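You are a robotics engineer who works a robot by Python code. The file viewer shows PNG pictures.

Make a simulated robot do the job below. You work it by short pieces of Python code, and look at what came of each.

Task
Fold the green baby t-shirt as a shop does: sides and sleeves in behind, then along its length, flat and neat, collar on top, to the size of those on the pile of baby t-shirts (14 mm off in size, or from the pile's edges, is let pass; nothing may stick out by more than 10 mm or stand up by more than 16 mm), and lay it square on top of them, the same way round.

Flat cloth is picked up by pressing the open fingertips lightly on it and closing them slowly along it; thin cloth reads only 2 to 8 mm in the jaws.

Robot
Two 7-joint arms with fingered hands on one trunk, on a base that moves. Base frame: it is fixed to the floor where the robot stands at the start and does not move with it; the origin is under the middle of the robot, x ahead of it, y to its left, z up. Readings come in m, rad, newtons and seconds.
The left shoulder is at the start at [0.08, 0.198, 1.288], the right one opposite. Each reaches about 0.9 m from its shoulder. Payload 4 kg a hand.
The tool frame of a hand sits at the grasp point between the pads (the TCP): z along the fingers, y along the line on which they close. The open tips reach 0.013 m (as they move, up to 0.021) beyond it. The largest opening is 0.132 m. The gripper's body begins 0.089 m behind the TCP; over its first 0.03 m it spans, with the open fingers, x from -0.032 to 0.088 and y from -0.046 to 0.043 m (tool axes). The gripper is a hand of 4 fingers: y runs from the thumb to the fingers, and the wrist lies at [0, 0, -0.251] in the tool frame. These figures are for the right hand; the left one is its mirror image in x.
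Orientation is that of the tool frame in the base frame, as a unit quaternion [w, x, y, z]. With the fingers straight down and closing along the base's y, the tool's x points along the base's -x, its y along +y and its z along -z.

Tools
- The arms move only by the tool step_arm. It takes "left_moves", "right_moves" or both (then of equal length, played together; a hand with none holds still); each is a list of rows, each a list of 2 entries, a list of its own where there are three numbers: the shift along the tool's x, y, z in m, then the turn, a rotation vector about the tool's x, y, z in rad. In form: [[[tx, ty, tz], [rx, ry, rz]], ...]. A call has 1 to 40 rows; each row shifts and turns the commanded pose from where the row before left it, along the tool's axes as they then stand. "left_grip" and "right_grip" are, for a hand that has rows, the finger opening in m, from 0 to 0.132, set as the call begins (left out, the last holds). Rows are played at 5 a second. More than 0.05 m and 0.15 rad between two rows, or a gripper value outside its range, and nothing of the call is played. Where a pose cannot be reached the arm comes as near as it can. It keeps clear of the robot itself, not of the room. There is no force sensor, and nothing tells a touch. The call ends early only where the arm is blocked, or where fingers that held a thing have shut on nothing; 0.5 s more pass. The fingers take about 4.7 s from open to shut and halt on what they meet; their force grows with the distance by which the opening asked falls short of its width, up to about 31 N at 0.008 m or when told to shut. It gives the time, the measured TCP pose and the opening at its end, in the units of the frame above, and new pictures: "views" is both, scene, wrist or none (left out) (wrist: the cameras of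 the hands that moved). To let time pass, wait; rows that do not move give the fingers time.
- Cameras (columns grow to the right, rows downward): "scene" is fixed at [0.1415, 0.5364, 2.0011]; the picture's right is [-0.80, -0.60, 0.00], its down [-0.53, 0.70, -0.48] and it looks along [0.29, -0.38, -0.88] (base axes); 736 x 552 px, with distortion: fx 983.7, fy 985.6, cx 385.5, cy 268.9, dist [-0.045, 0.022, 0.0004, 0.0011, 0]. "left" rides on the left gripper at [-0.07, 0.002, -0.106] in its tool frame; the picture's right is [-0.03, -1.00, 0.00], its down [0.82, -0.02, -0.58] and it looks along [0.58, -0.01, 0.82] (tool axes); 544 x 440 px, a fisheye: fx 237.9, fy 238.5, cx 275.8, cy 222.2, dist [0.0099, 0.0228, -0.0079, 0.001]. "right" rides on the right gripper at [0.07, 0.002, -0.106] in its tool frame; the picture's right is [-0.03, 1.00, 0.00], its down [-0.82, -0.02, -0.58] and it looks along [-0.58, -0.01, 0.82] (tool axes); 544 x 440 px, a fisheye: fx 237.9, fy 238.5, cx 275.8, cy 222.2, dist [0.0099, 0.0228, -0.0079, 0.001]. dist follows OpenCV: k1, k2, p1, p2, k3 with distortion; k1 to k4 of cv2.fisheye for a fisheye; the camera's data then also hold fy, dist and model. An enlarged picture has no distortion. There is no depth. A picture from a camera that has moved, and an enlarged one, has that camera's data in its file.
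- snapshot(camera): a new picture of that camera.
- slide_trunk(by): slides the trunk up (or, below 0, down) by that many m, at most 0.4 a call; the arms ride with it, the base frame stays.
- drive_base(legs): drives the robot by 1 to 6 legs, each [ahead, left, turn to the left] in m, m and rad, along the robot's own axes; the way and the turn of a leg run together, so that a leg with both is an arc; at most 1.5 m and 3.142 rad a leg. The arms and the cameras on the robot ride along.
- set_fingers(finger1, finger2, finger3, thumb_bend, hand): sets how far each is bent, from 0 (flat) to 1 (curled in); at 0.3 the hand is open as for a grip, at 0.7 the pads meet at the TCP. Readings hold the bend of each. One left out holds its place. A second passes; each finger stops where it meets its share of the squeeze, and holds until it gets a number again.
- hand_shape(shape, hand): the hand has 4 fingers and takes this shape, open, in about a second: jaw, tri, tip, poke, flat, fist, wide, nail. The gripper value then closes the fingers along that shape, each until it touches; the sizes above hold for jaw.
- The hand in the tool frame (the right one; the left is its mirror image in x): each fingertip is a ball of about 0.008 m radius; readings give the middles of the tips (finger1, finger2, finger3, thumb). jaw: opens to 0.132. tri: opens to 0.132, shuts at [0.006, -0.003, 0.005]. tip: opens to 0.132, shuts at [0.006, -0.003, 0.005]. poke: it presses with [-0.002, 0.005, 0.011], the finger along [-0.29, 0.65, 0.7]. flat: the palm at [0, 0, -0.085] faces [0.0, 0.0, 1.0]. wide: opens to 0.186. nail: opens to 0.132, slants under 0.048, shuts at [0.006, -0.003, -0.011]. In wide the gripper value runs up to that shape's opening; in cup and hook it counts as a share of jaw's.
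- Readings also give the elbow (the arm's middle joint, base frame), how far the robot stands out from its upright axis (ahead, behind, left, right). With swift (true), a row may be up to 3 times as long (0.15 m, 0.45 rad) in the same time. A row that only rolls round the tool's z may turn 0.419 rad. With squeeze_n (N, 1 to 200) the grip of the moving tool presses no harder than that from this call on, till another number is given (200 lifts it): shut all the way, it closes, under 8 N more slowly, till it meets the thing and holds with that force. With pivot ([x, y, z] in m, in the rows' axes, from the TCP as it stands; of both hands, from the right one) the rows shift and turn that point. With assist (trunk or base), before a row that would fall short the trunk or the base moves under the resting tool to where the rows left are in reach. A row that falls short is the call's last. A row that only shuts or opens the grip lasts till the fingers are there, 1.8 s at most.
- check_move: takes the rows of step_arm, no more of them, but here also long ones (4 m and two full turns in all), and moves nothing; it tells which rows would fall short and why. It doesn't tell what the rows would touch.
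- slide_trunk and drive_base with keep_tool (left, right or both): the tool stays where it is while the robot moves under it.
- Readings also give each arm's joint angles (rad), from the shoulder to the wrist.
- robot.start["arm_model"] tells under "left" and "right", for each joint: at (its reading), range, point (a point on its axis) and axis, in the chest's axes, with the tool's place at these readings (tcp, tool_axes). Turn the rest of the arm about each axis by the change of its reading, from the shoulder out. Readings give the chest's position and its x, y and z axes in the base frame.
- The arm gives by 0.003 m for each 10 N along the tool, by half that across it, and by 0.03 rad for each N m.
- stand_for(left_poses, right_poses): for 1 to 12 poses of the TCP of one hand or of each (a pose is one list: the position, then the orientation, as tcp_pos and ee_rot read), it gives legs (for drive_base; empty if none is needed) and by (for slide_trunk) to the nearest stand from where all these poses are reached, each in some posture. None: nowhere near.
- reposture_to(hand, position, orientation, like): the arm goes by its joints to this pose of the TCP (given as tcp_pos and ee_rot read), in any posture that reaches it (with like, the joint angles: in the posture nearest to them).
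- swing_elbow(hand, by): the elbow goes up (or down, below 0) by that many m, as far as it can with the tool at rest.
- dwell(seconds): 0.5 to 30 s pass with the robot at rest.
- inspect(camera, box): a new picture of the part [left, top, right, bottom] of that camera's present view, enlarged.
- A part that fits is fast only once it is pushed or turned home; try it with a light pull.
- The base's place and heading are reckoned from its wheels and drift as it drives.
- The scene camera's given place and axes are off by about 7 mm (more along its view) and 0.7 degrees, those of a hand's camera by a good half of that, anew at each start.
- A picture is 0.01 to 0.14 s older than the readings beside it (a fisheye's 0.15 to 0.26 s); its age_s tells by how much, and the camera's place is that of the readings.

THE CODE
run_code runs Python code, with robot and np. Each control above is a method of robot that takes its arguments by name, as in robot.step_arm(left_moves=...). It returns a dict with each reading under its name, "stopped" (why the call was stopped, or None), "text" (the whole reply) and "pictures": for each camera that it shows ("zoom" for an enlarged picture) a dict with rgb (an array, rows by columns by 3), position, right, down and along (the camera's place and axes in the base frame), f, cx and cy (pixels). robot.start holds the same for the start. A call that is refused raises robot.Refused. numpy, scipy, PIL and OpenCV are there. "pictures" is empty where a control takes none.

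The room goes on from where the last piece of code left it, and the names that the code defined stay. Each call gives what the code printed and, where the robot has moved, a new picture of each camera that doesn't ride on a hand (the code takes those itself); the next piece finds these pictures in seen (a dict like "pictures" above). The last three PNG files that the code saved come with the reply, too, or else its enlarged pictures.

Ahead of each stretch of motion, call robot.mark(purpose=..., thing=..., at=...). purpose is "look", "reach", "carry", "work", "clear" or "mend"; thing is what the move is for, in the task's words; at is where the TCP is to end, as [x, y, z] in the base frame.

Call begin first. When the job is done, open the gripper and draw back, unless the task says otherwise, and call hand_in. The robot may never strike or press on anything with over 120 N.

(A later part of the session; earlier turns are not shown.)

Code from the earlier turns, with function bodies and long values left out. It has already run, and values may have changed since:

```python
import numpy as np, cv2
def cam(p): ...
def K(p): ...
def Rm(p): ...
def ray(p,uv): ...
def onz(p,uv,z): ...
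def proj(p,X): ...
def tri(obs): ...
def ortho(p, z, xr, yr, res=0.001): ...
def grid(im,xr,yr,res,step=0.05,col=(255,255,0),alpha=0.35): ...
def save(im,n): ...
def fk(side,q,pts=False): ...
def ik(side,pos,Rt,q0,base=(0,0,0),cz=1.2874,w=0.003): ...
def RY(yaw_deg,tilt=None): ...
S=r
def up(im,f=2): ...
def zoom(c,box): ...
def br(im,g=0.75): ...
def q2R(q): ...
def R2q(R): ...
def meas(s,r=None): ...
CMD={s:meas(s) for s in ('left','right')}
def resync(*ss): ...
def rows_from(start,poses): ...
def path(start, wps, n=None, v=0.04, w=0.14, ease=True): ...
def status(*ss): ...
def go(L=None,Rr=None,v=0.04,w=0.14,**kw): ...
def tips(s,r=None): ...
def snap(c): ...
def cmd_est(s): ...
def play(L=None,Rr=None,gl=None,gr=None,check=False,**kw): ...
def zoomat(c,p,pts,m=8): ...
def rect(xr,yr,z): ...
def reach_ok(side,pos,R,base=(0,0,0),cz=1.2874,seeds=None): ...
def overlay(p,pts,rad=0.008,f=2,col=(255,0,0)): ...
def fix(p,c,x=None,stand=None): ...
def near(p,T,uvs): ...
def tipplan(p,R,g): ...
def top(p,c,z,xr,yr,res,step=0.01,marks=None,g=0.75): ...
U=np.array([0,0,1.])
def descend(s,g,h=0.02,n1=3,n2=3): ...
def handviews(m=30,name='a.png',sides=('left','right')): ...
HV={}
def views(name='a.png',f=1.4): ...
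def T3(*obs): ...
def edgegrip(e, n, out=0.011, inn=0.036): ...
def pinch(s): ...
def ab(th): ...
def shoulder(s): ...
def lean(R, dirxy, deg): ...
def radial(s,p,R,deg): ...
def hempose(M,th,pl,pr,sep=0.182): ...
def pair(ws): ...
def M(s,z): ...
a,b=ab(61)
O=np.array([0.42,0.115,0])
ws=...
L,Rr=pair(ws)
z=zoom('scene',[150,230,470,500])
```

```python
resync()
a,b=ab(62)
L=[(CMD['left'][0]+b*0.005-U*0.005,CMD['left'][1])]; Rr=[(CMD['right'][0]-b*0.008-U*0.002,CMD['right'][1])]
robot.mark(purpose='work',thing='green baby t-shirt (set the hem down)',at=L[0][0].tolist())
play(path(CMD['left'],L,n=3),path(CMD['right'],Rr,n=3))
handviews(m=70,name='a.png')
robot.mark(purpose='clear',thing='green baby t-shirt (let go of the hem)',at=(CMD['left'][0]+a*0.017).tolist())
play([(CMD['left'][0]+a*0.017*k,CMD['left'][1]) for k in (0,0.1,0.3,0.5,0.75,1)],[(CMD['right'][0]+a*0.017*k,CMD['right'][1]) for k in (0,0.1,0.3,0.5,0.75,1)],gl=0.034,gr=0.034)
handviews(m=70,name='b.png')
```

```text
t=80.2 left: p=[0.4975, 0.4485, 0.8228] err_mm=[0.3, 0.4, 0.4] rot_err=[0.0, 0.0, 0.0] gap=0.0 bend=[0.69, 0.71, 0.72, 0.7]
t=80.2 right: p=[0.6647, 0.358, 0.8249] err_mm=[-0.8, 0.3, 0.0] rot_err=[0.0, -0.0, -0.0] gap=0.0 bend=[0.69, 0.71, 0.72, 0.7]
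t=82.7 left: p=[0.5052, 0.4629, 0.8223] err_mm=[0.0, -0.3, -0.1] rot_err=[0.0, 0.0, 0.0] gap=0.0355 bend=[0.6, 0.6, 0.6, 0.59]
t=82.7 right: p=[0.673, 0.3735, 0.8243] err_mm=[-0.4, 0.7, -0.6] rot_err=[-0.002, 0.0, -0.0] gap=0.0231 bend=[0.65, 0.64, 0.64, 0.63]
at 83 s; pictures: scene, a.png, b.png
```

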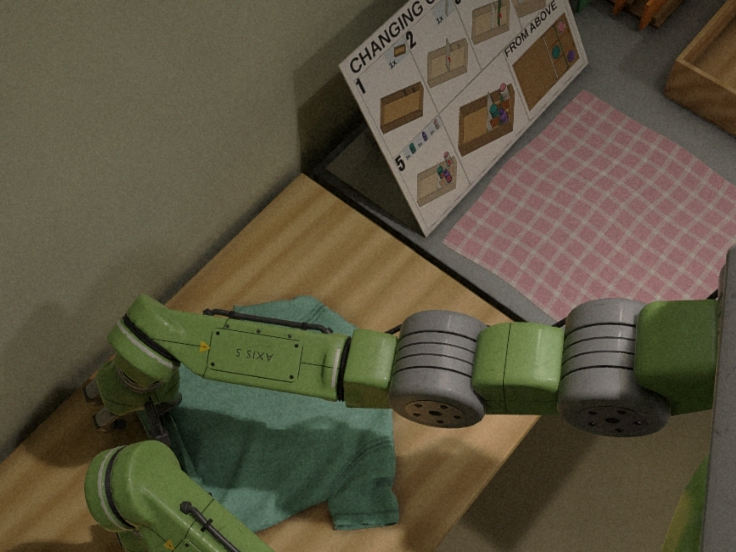

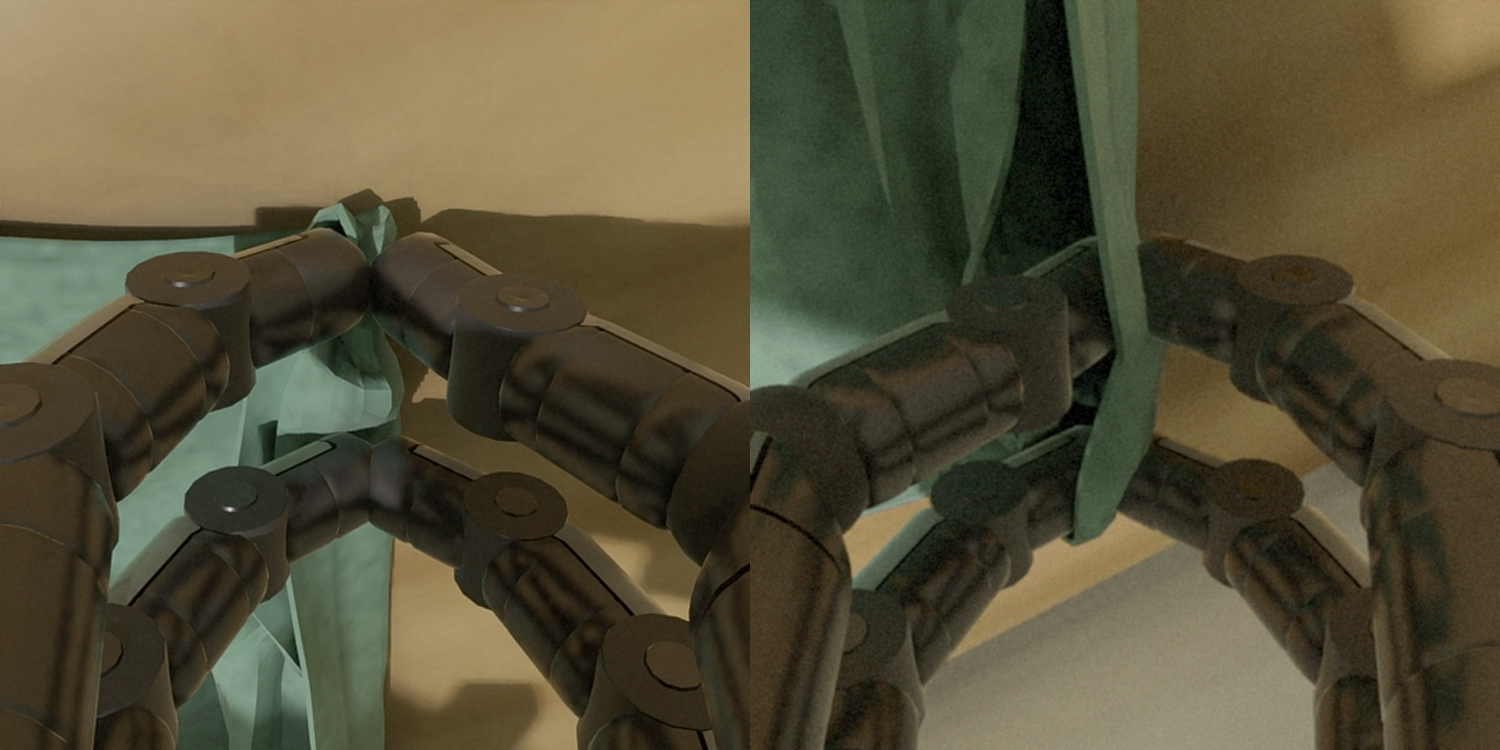

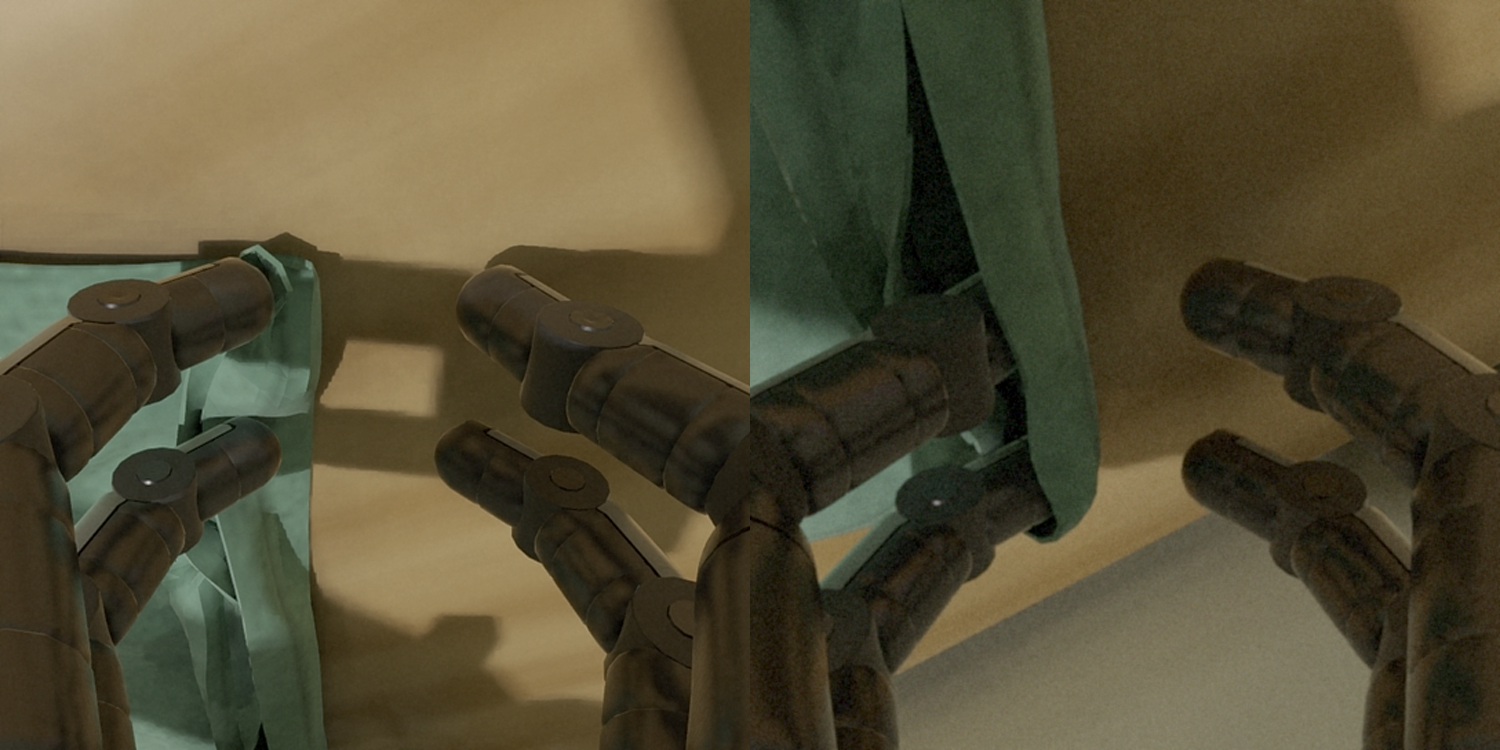

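```python
print(S['right_fingertips'],S['right_finger_gap'])
z=zoom('left',[170,130,340,330]); save(up(br(z['rgb'],0.6)),'a.png')
z=zoom('right',[130,20,360,280]); save(up(br(z['rgb'],0.5)),'b.png')
z=zoom('scene',[100,370,260,530]); save(up(br(z['rgb'],0.5)),'c.png')
print(tips('left'),tips('right'))
```

```text
[[0.0182, 0.0177, 0.005], [-0.0179, 0.0182, 0.0054], [-0.0176, -0.0181, 0.0045], [0.0191, -0.0181, 0.0053]] 0.0231
[[0.478 0.449 0.816]
 [0.51  0.432 0.817]
 [0.533 0.476 0.819]
 [0.502 0.493 0.818]] [[0.667 0.398 0.821]
 [0.698 0.381 0.828]
 [0.682 0.35  0.819]
 [0.651 0.368 0.811]]
at 83 s; pictures: a.png, b.png, c.png
```

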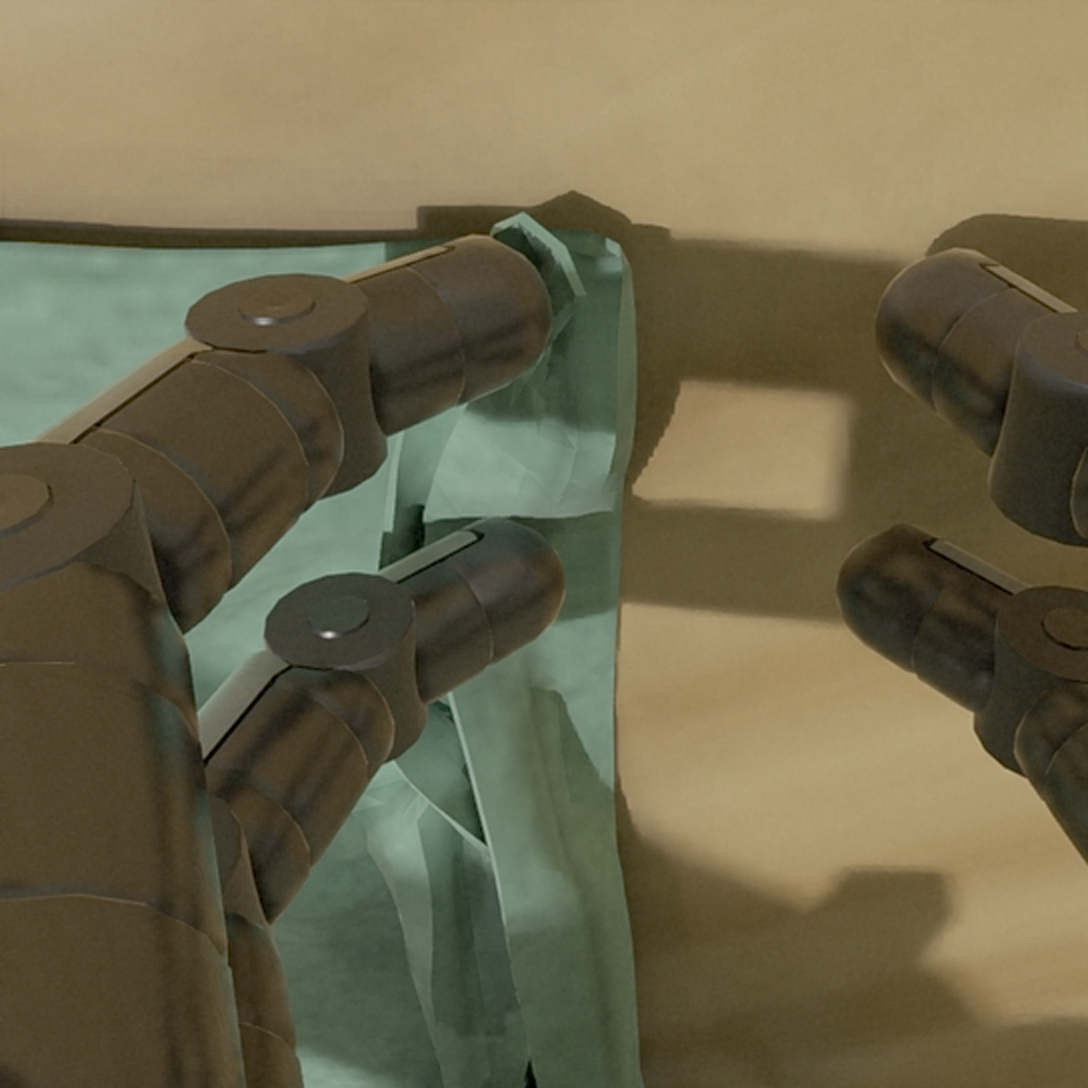

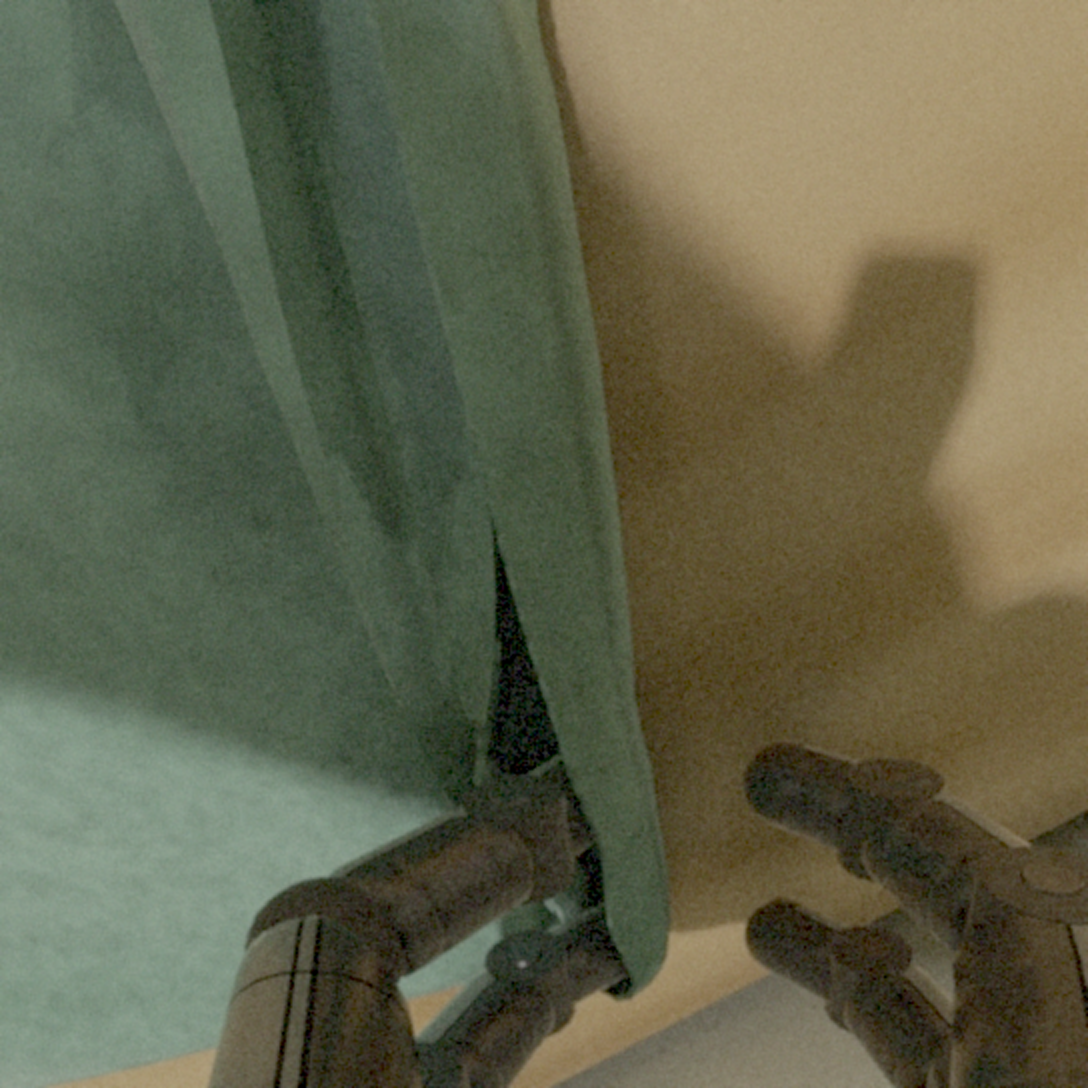

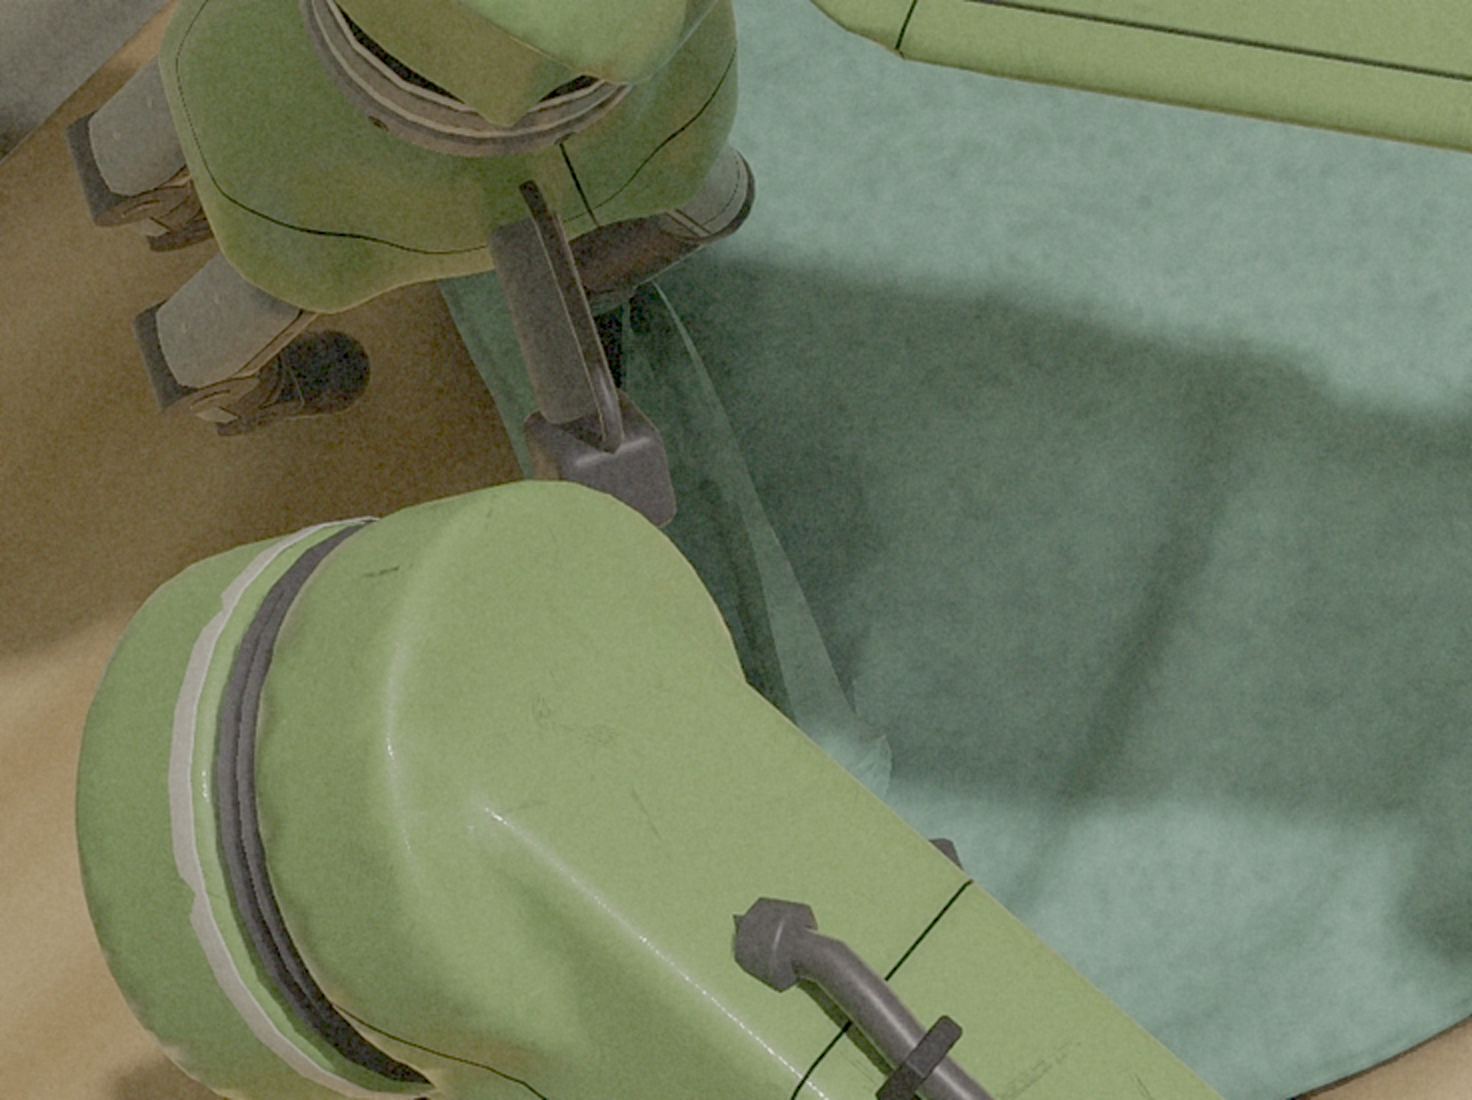

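```python
resync()
a,b=ab(62)
def tipat(X,R,g,side=-1,xoff=0.0):
    # TCP pose that puts the middle of the tips of one side (tool y sign) at X
    return (np.array(X,float)-R@np.array([xoff,side*(g/2+0.008),0.005]),R)
RL=lean(RY(-270+62),a,20)
sd=-1 if (RL[:,1]@a)>0 else 1
n0=tips('left')[:2].mean(0); n0[2]=0
hz=0.8135
WL=[tipat(n0-a*0.015+U*0.832,lean(RY(-208),a,10),0.035,sd),tipat(n0-a*0.04+U*0.822,RL,0.035,sd),tipat(n0-a*0.038+U*hz,RL,0.035,sd)]
pl=path(CMD['left'],WL,v=0.015)
pl+=[tipat(n0+a*s+U*(hz+max(0,s-0.015)*0.25),RL,0.035,sd) for s in np.arange(-0.028,0.046,0.010)]
pR,RR=CMD['right']; a2=ab(70)[0]
pr=[CMD['right']]*(len(pl)-6)+[(pR+a2*s+U*z,RR) for s,z in ((0.003,0.002),(0.010,0.003),(0.018,0.005),(0.026,0.008),(0.033,0.012),(0.040,0.018))]
robot.mark(purpose='work',thing='green baby t-shirt (brush the hem flat)',at=pl[-1][0].tolist())
print(len(pl)); play(pl,pr)
print(S['stands out'])
handviews(m=90,name='a.png')
```

```text
14
t=86.0 left: p=[0.5242, 0.4977, 0.8339] err_mm=[0.2, 0.5, 0.2] rot_err=[-0.002, -0.004, 0.002] gap=0.0355 bend=[0.6, 0.6, 0.6, 0.59]
t=86.0 right: p=[0.6879, 0.4113, 0.8424] err_mm=[1.2, 0.2, 0.1] rot_err=[0.0, 0.0, 0.0] gap=0.0332 bend=[0.6, 0.6, 0.6, 0.6]
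[0.74, 0.28, 0.28, 0.29]
at 86 s; pictures: scene, a.png
```

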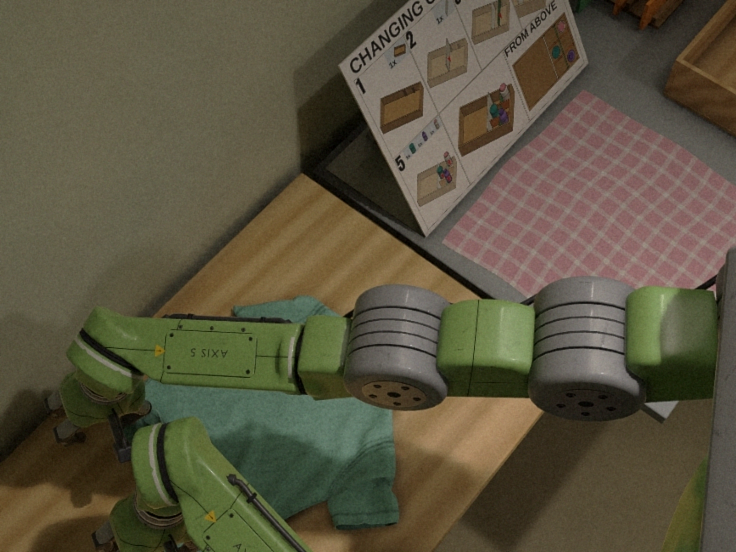

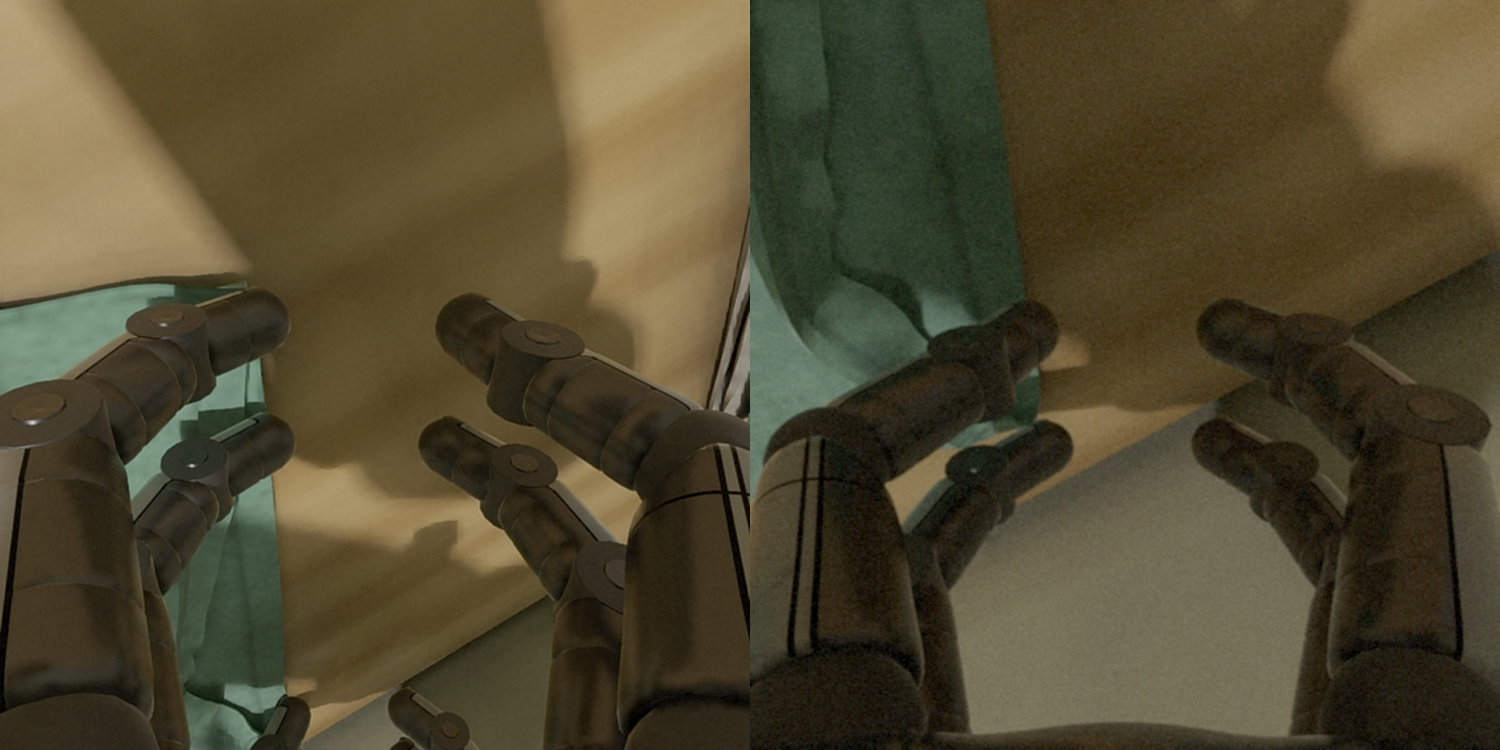

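```python
resync()
WR=[([0.675,0.39,0.885],radial('right',[0.675,0.39,0.885],RY(-28),19)),([0.57,0.09,0.93],RY(-28))]
WL=[([0.50,0.50,0.92],RY(-208))]
robot.mark(purpose='reach',thing='green baby t-shirt (far sleeve)',at=WR[-1][0])
go(L=WL,Rr=WR,v=0.04)
ZS6=zoom('scene',[110,260,420,552])
xr=(0.28,0.76);yr=(0.02,0.56);res=0.0005
save(top(ZS6,'scene',0.804,xr,yr,res,0.02,g=0.6),'a.png')
views('b.png')
```

```text
t=89.3 left: p=[0.5003, 0.4993, 0.9206] err_mm=[0.3, -0.7, 0.6] rot_err=[0.001, -0.002, -0.002] gap=0.0355 bend=[0.6, 0.6, 0.6, 0.59]
t=89.3 right: p=[0.5699, 0.0883, 0.9297] err_mm=[-0.1, -1.7, -0.3] rot_err=[0.0, 0.002, 0.002] gap=0.0334 bend=[0.6, 0.59, 0.6, 0.6]
at 89 s; pictures: scene, a.png, b.png
```

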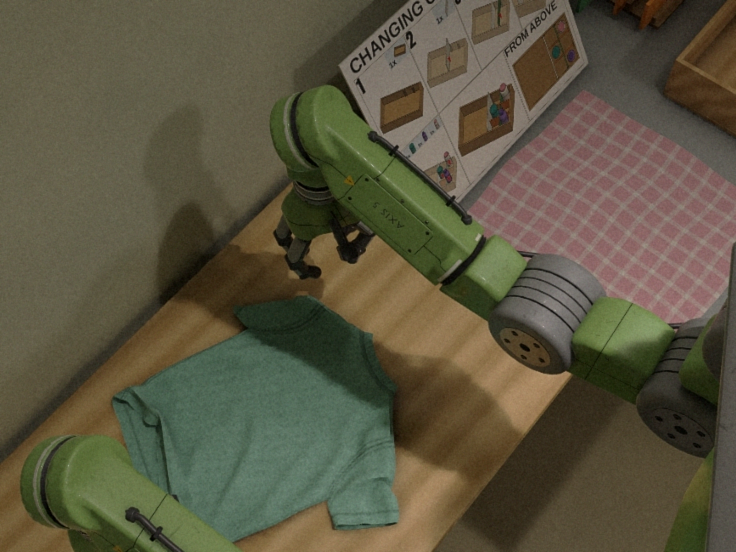

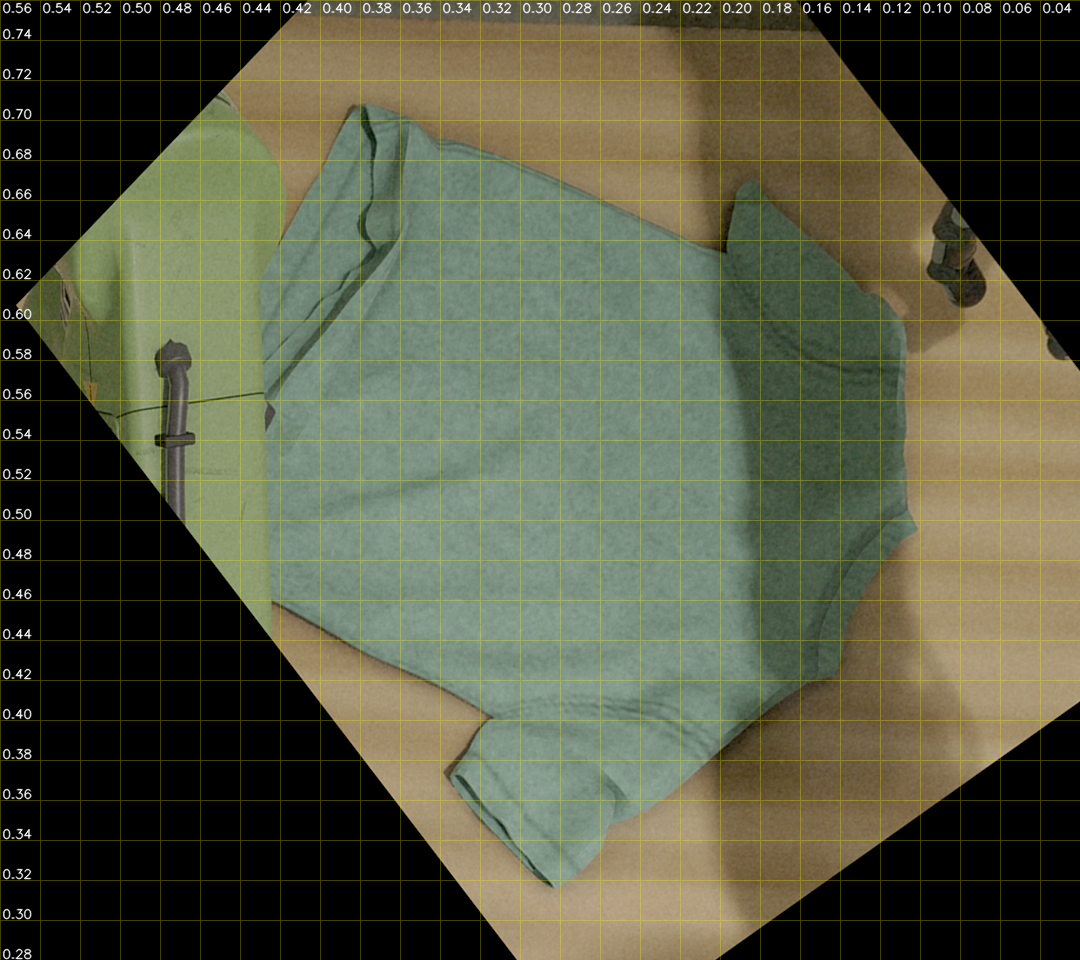

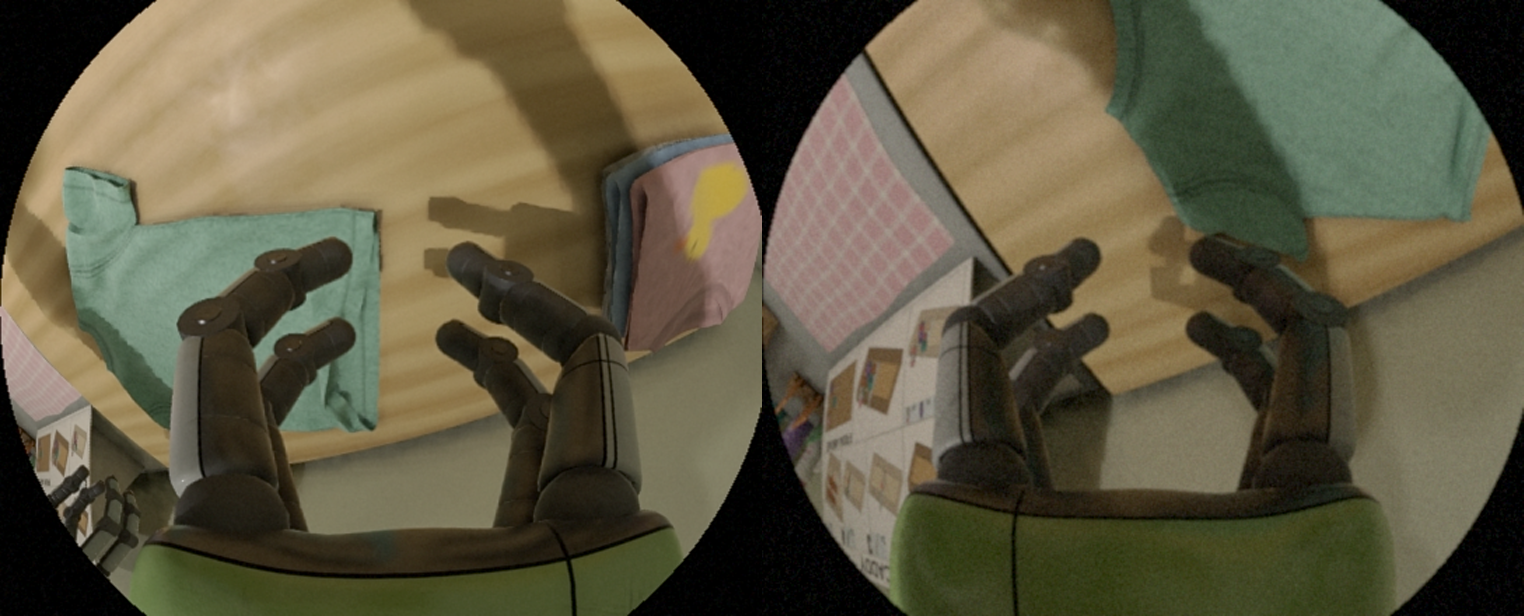

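```python
PL11=HV['left'][0]; PR11=HV['right'][0]
ZL11=zoomat('left',fix(PL11,'left'),rect((0.55,0.72),(0.33,0.47),0.805),m=4); save(up(br(ZL11['rgb'],0.7)),'a.png')
ZR11=zoomat('right',fix(PR11,'right'),rect((0.57,0.69),(0.09,0.22),0.805),m=4); save(up(br(ZR11['rgb'],0.55)),'b.png')
ZS7=zoom('scene',[100,370,220,500]); save(up(br(ZS7['rgb'],0.6)),'c.png')
```

```text
at 89 s; pictures: a.png, b.png, c.png
```

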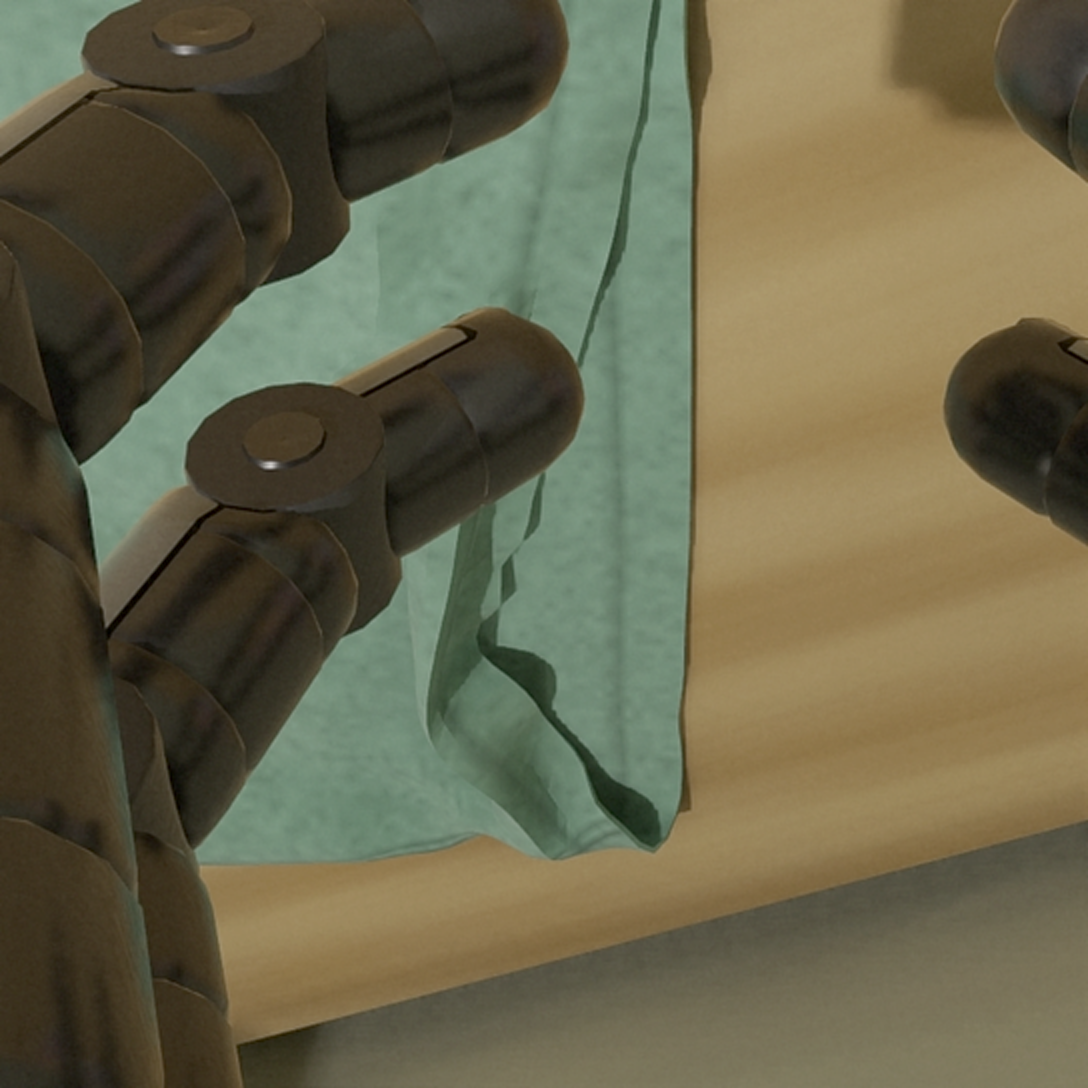

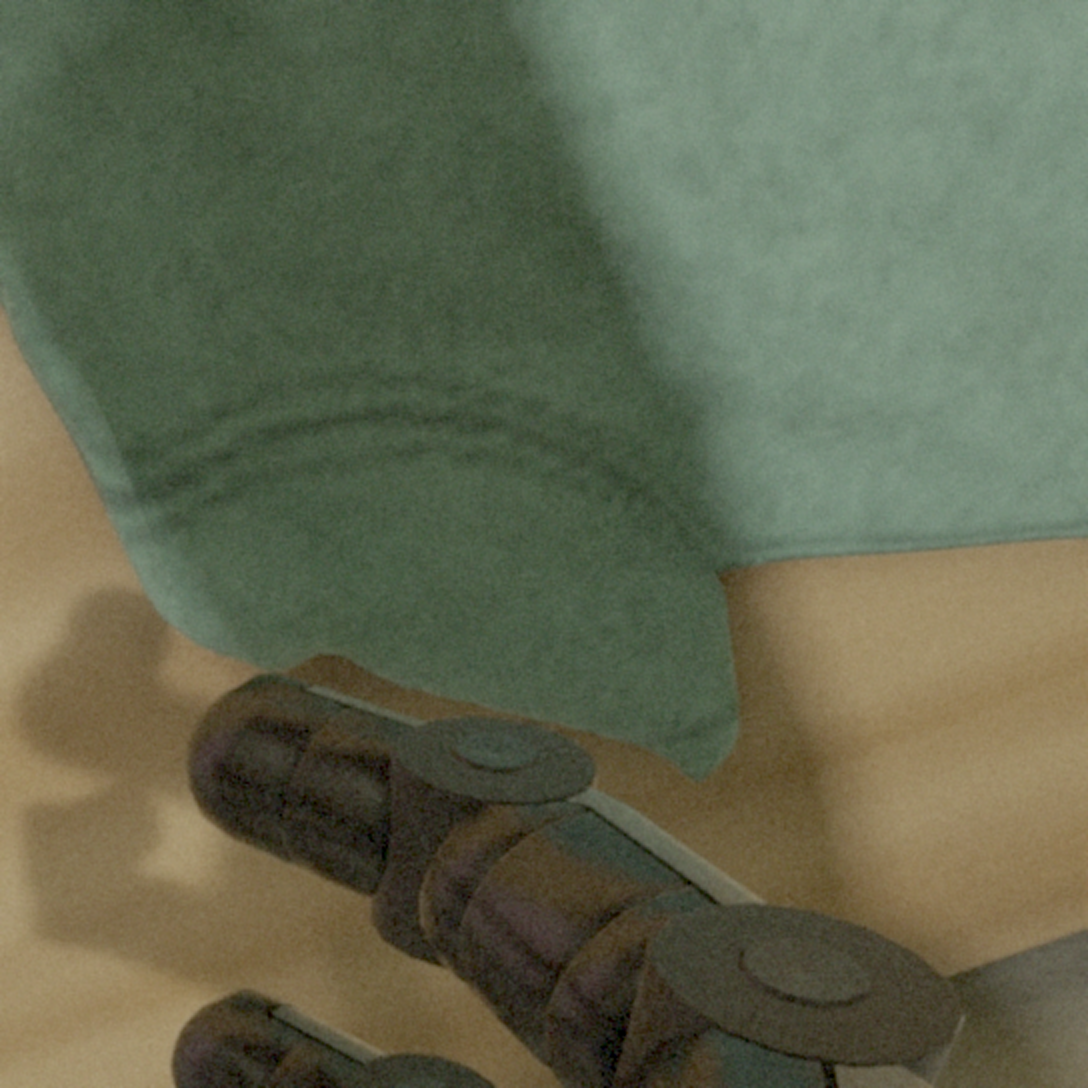

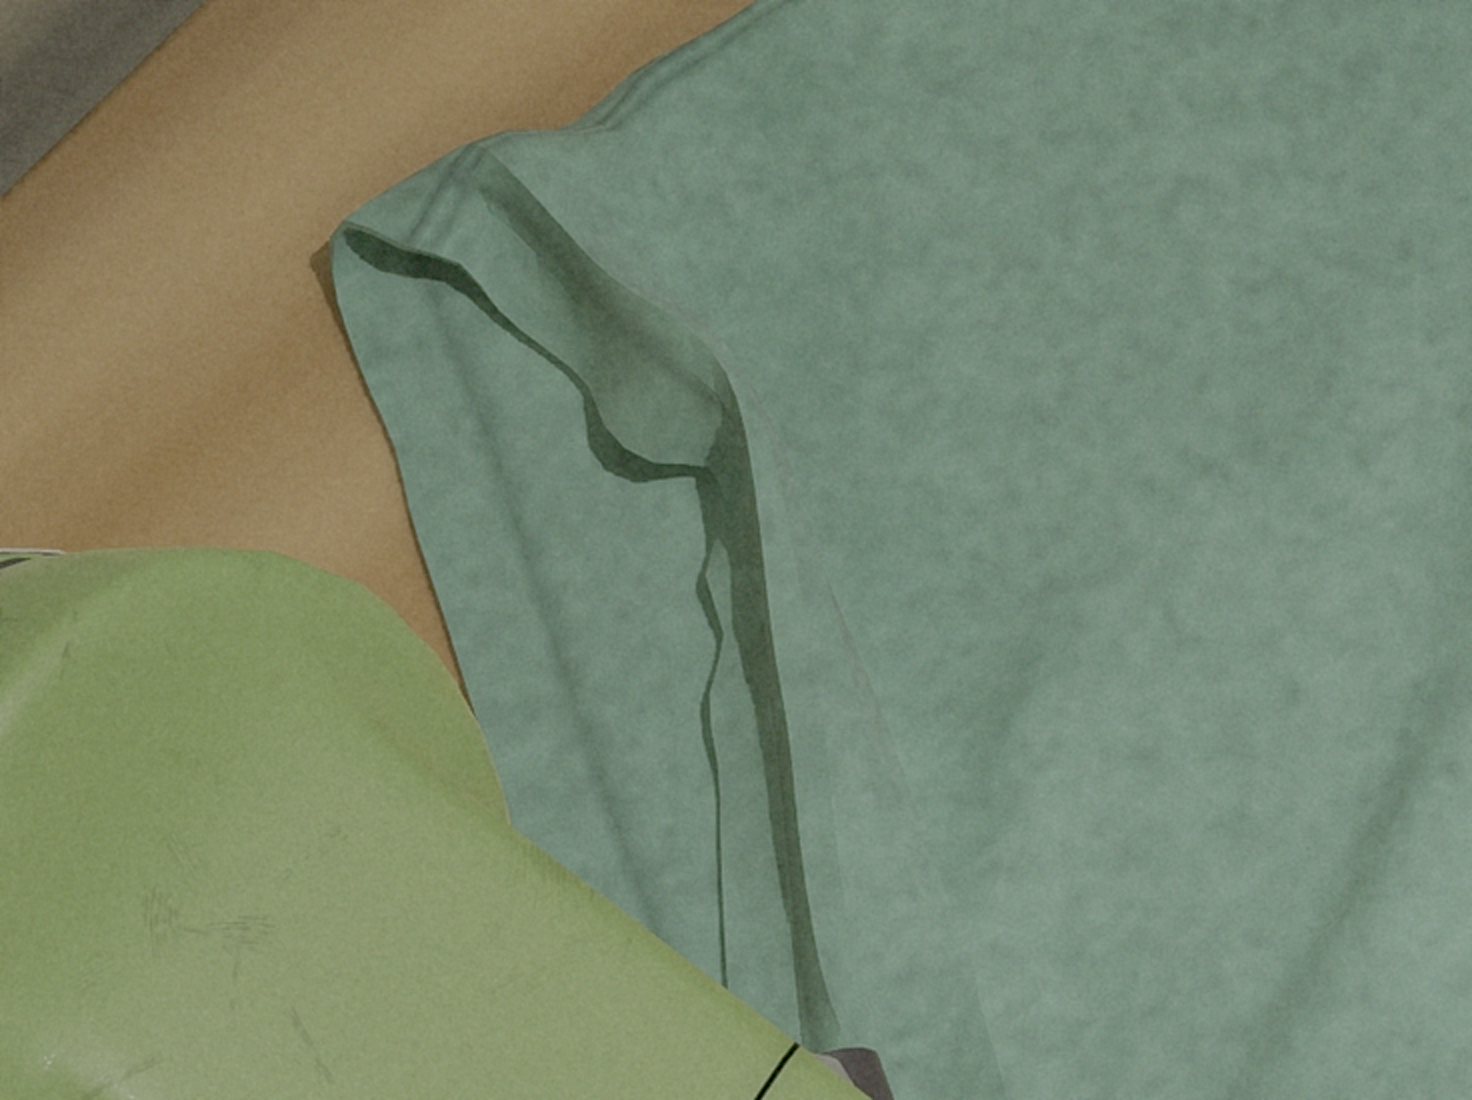

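```python
ZS8=zoom('scene',[225,275,335,355]); save(up(br(ZS8['rgb'],0.5)),'a.png')
ZL12=zoom('left',[30,100,290,330]); 
xr=(0.28,0.76);yr=(0.02,0.56);res=0.0005
save(top(ZL12,'left',0.804,xr,yr,res,0.02,g=0.7),'b.png')
ZS9=zoom('scene',[315,440,415,540]); save(up(br(ZS9['rgb'],0.6)),'c.png')
```

```text
at 89 s; pictures: a.png, b.png, c.png
```

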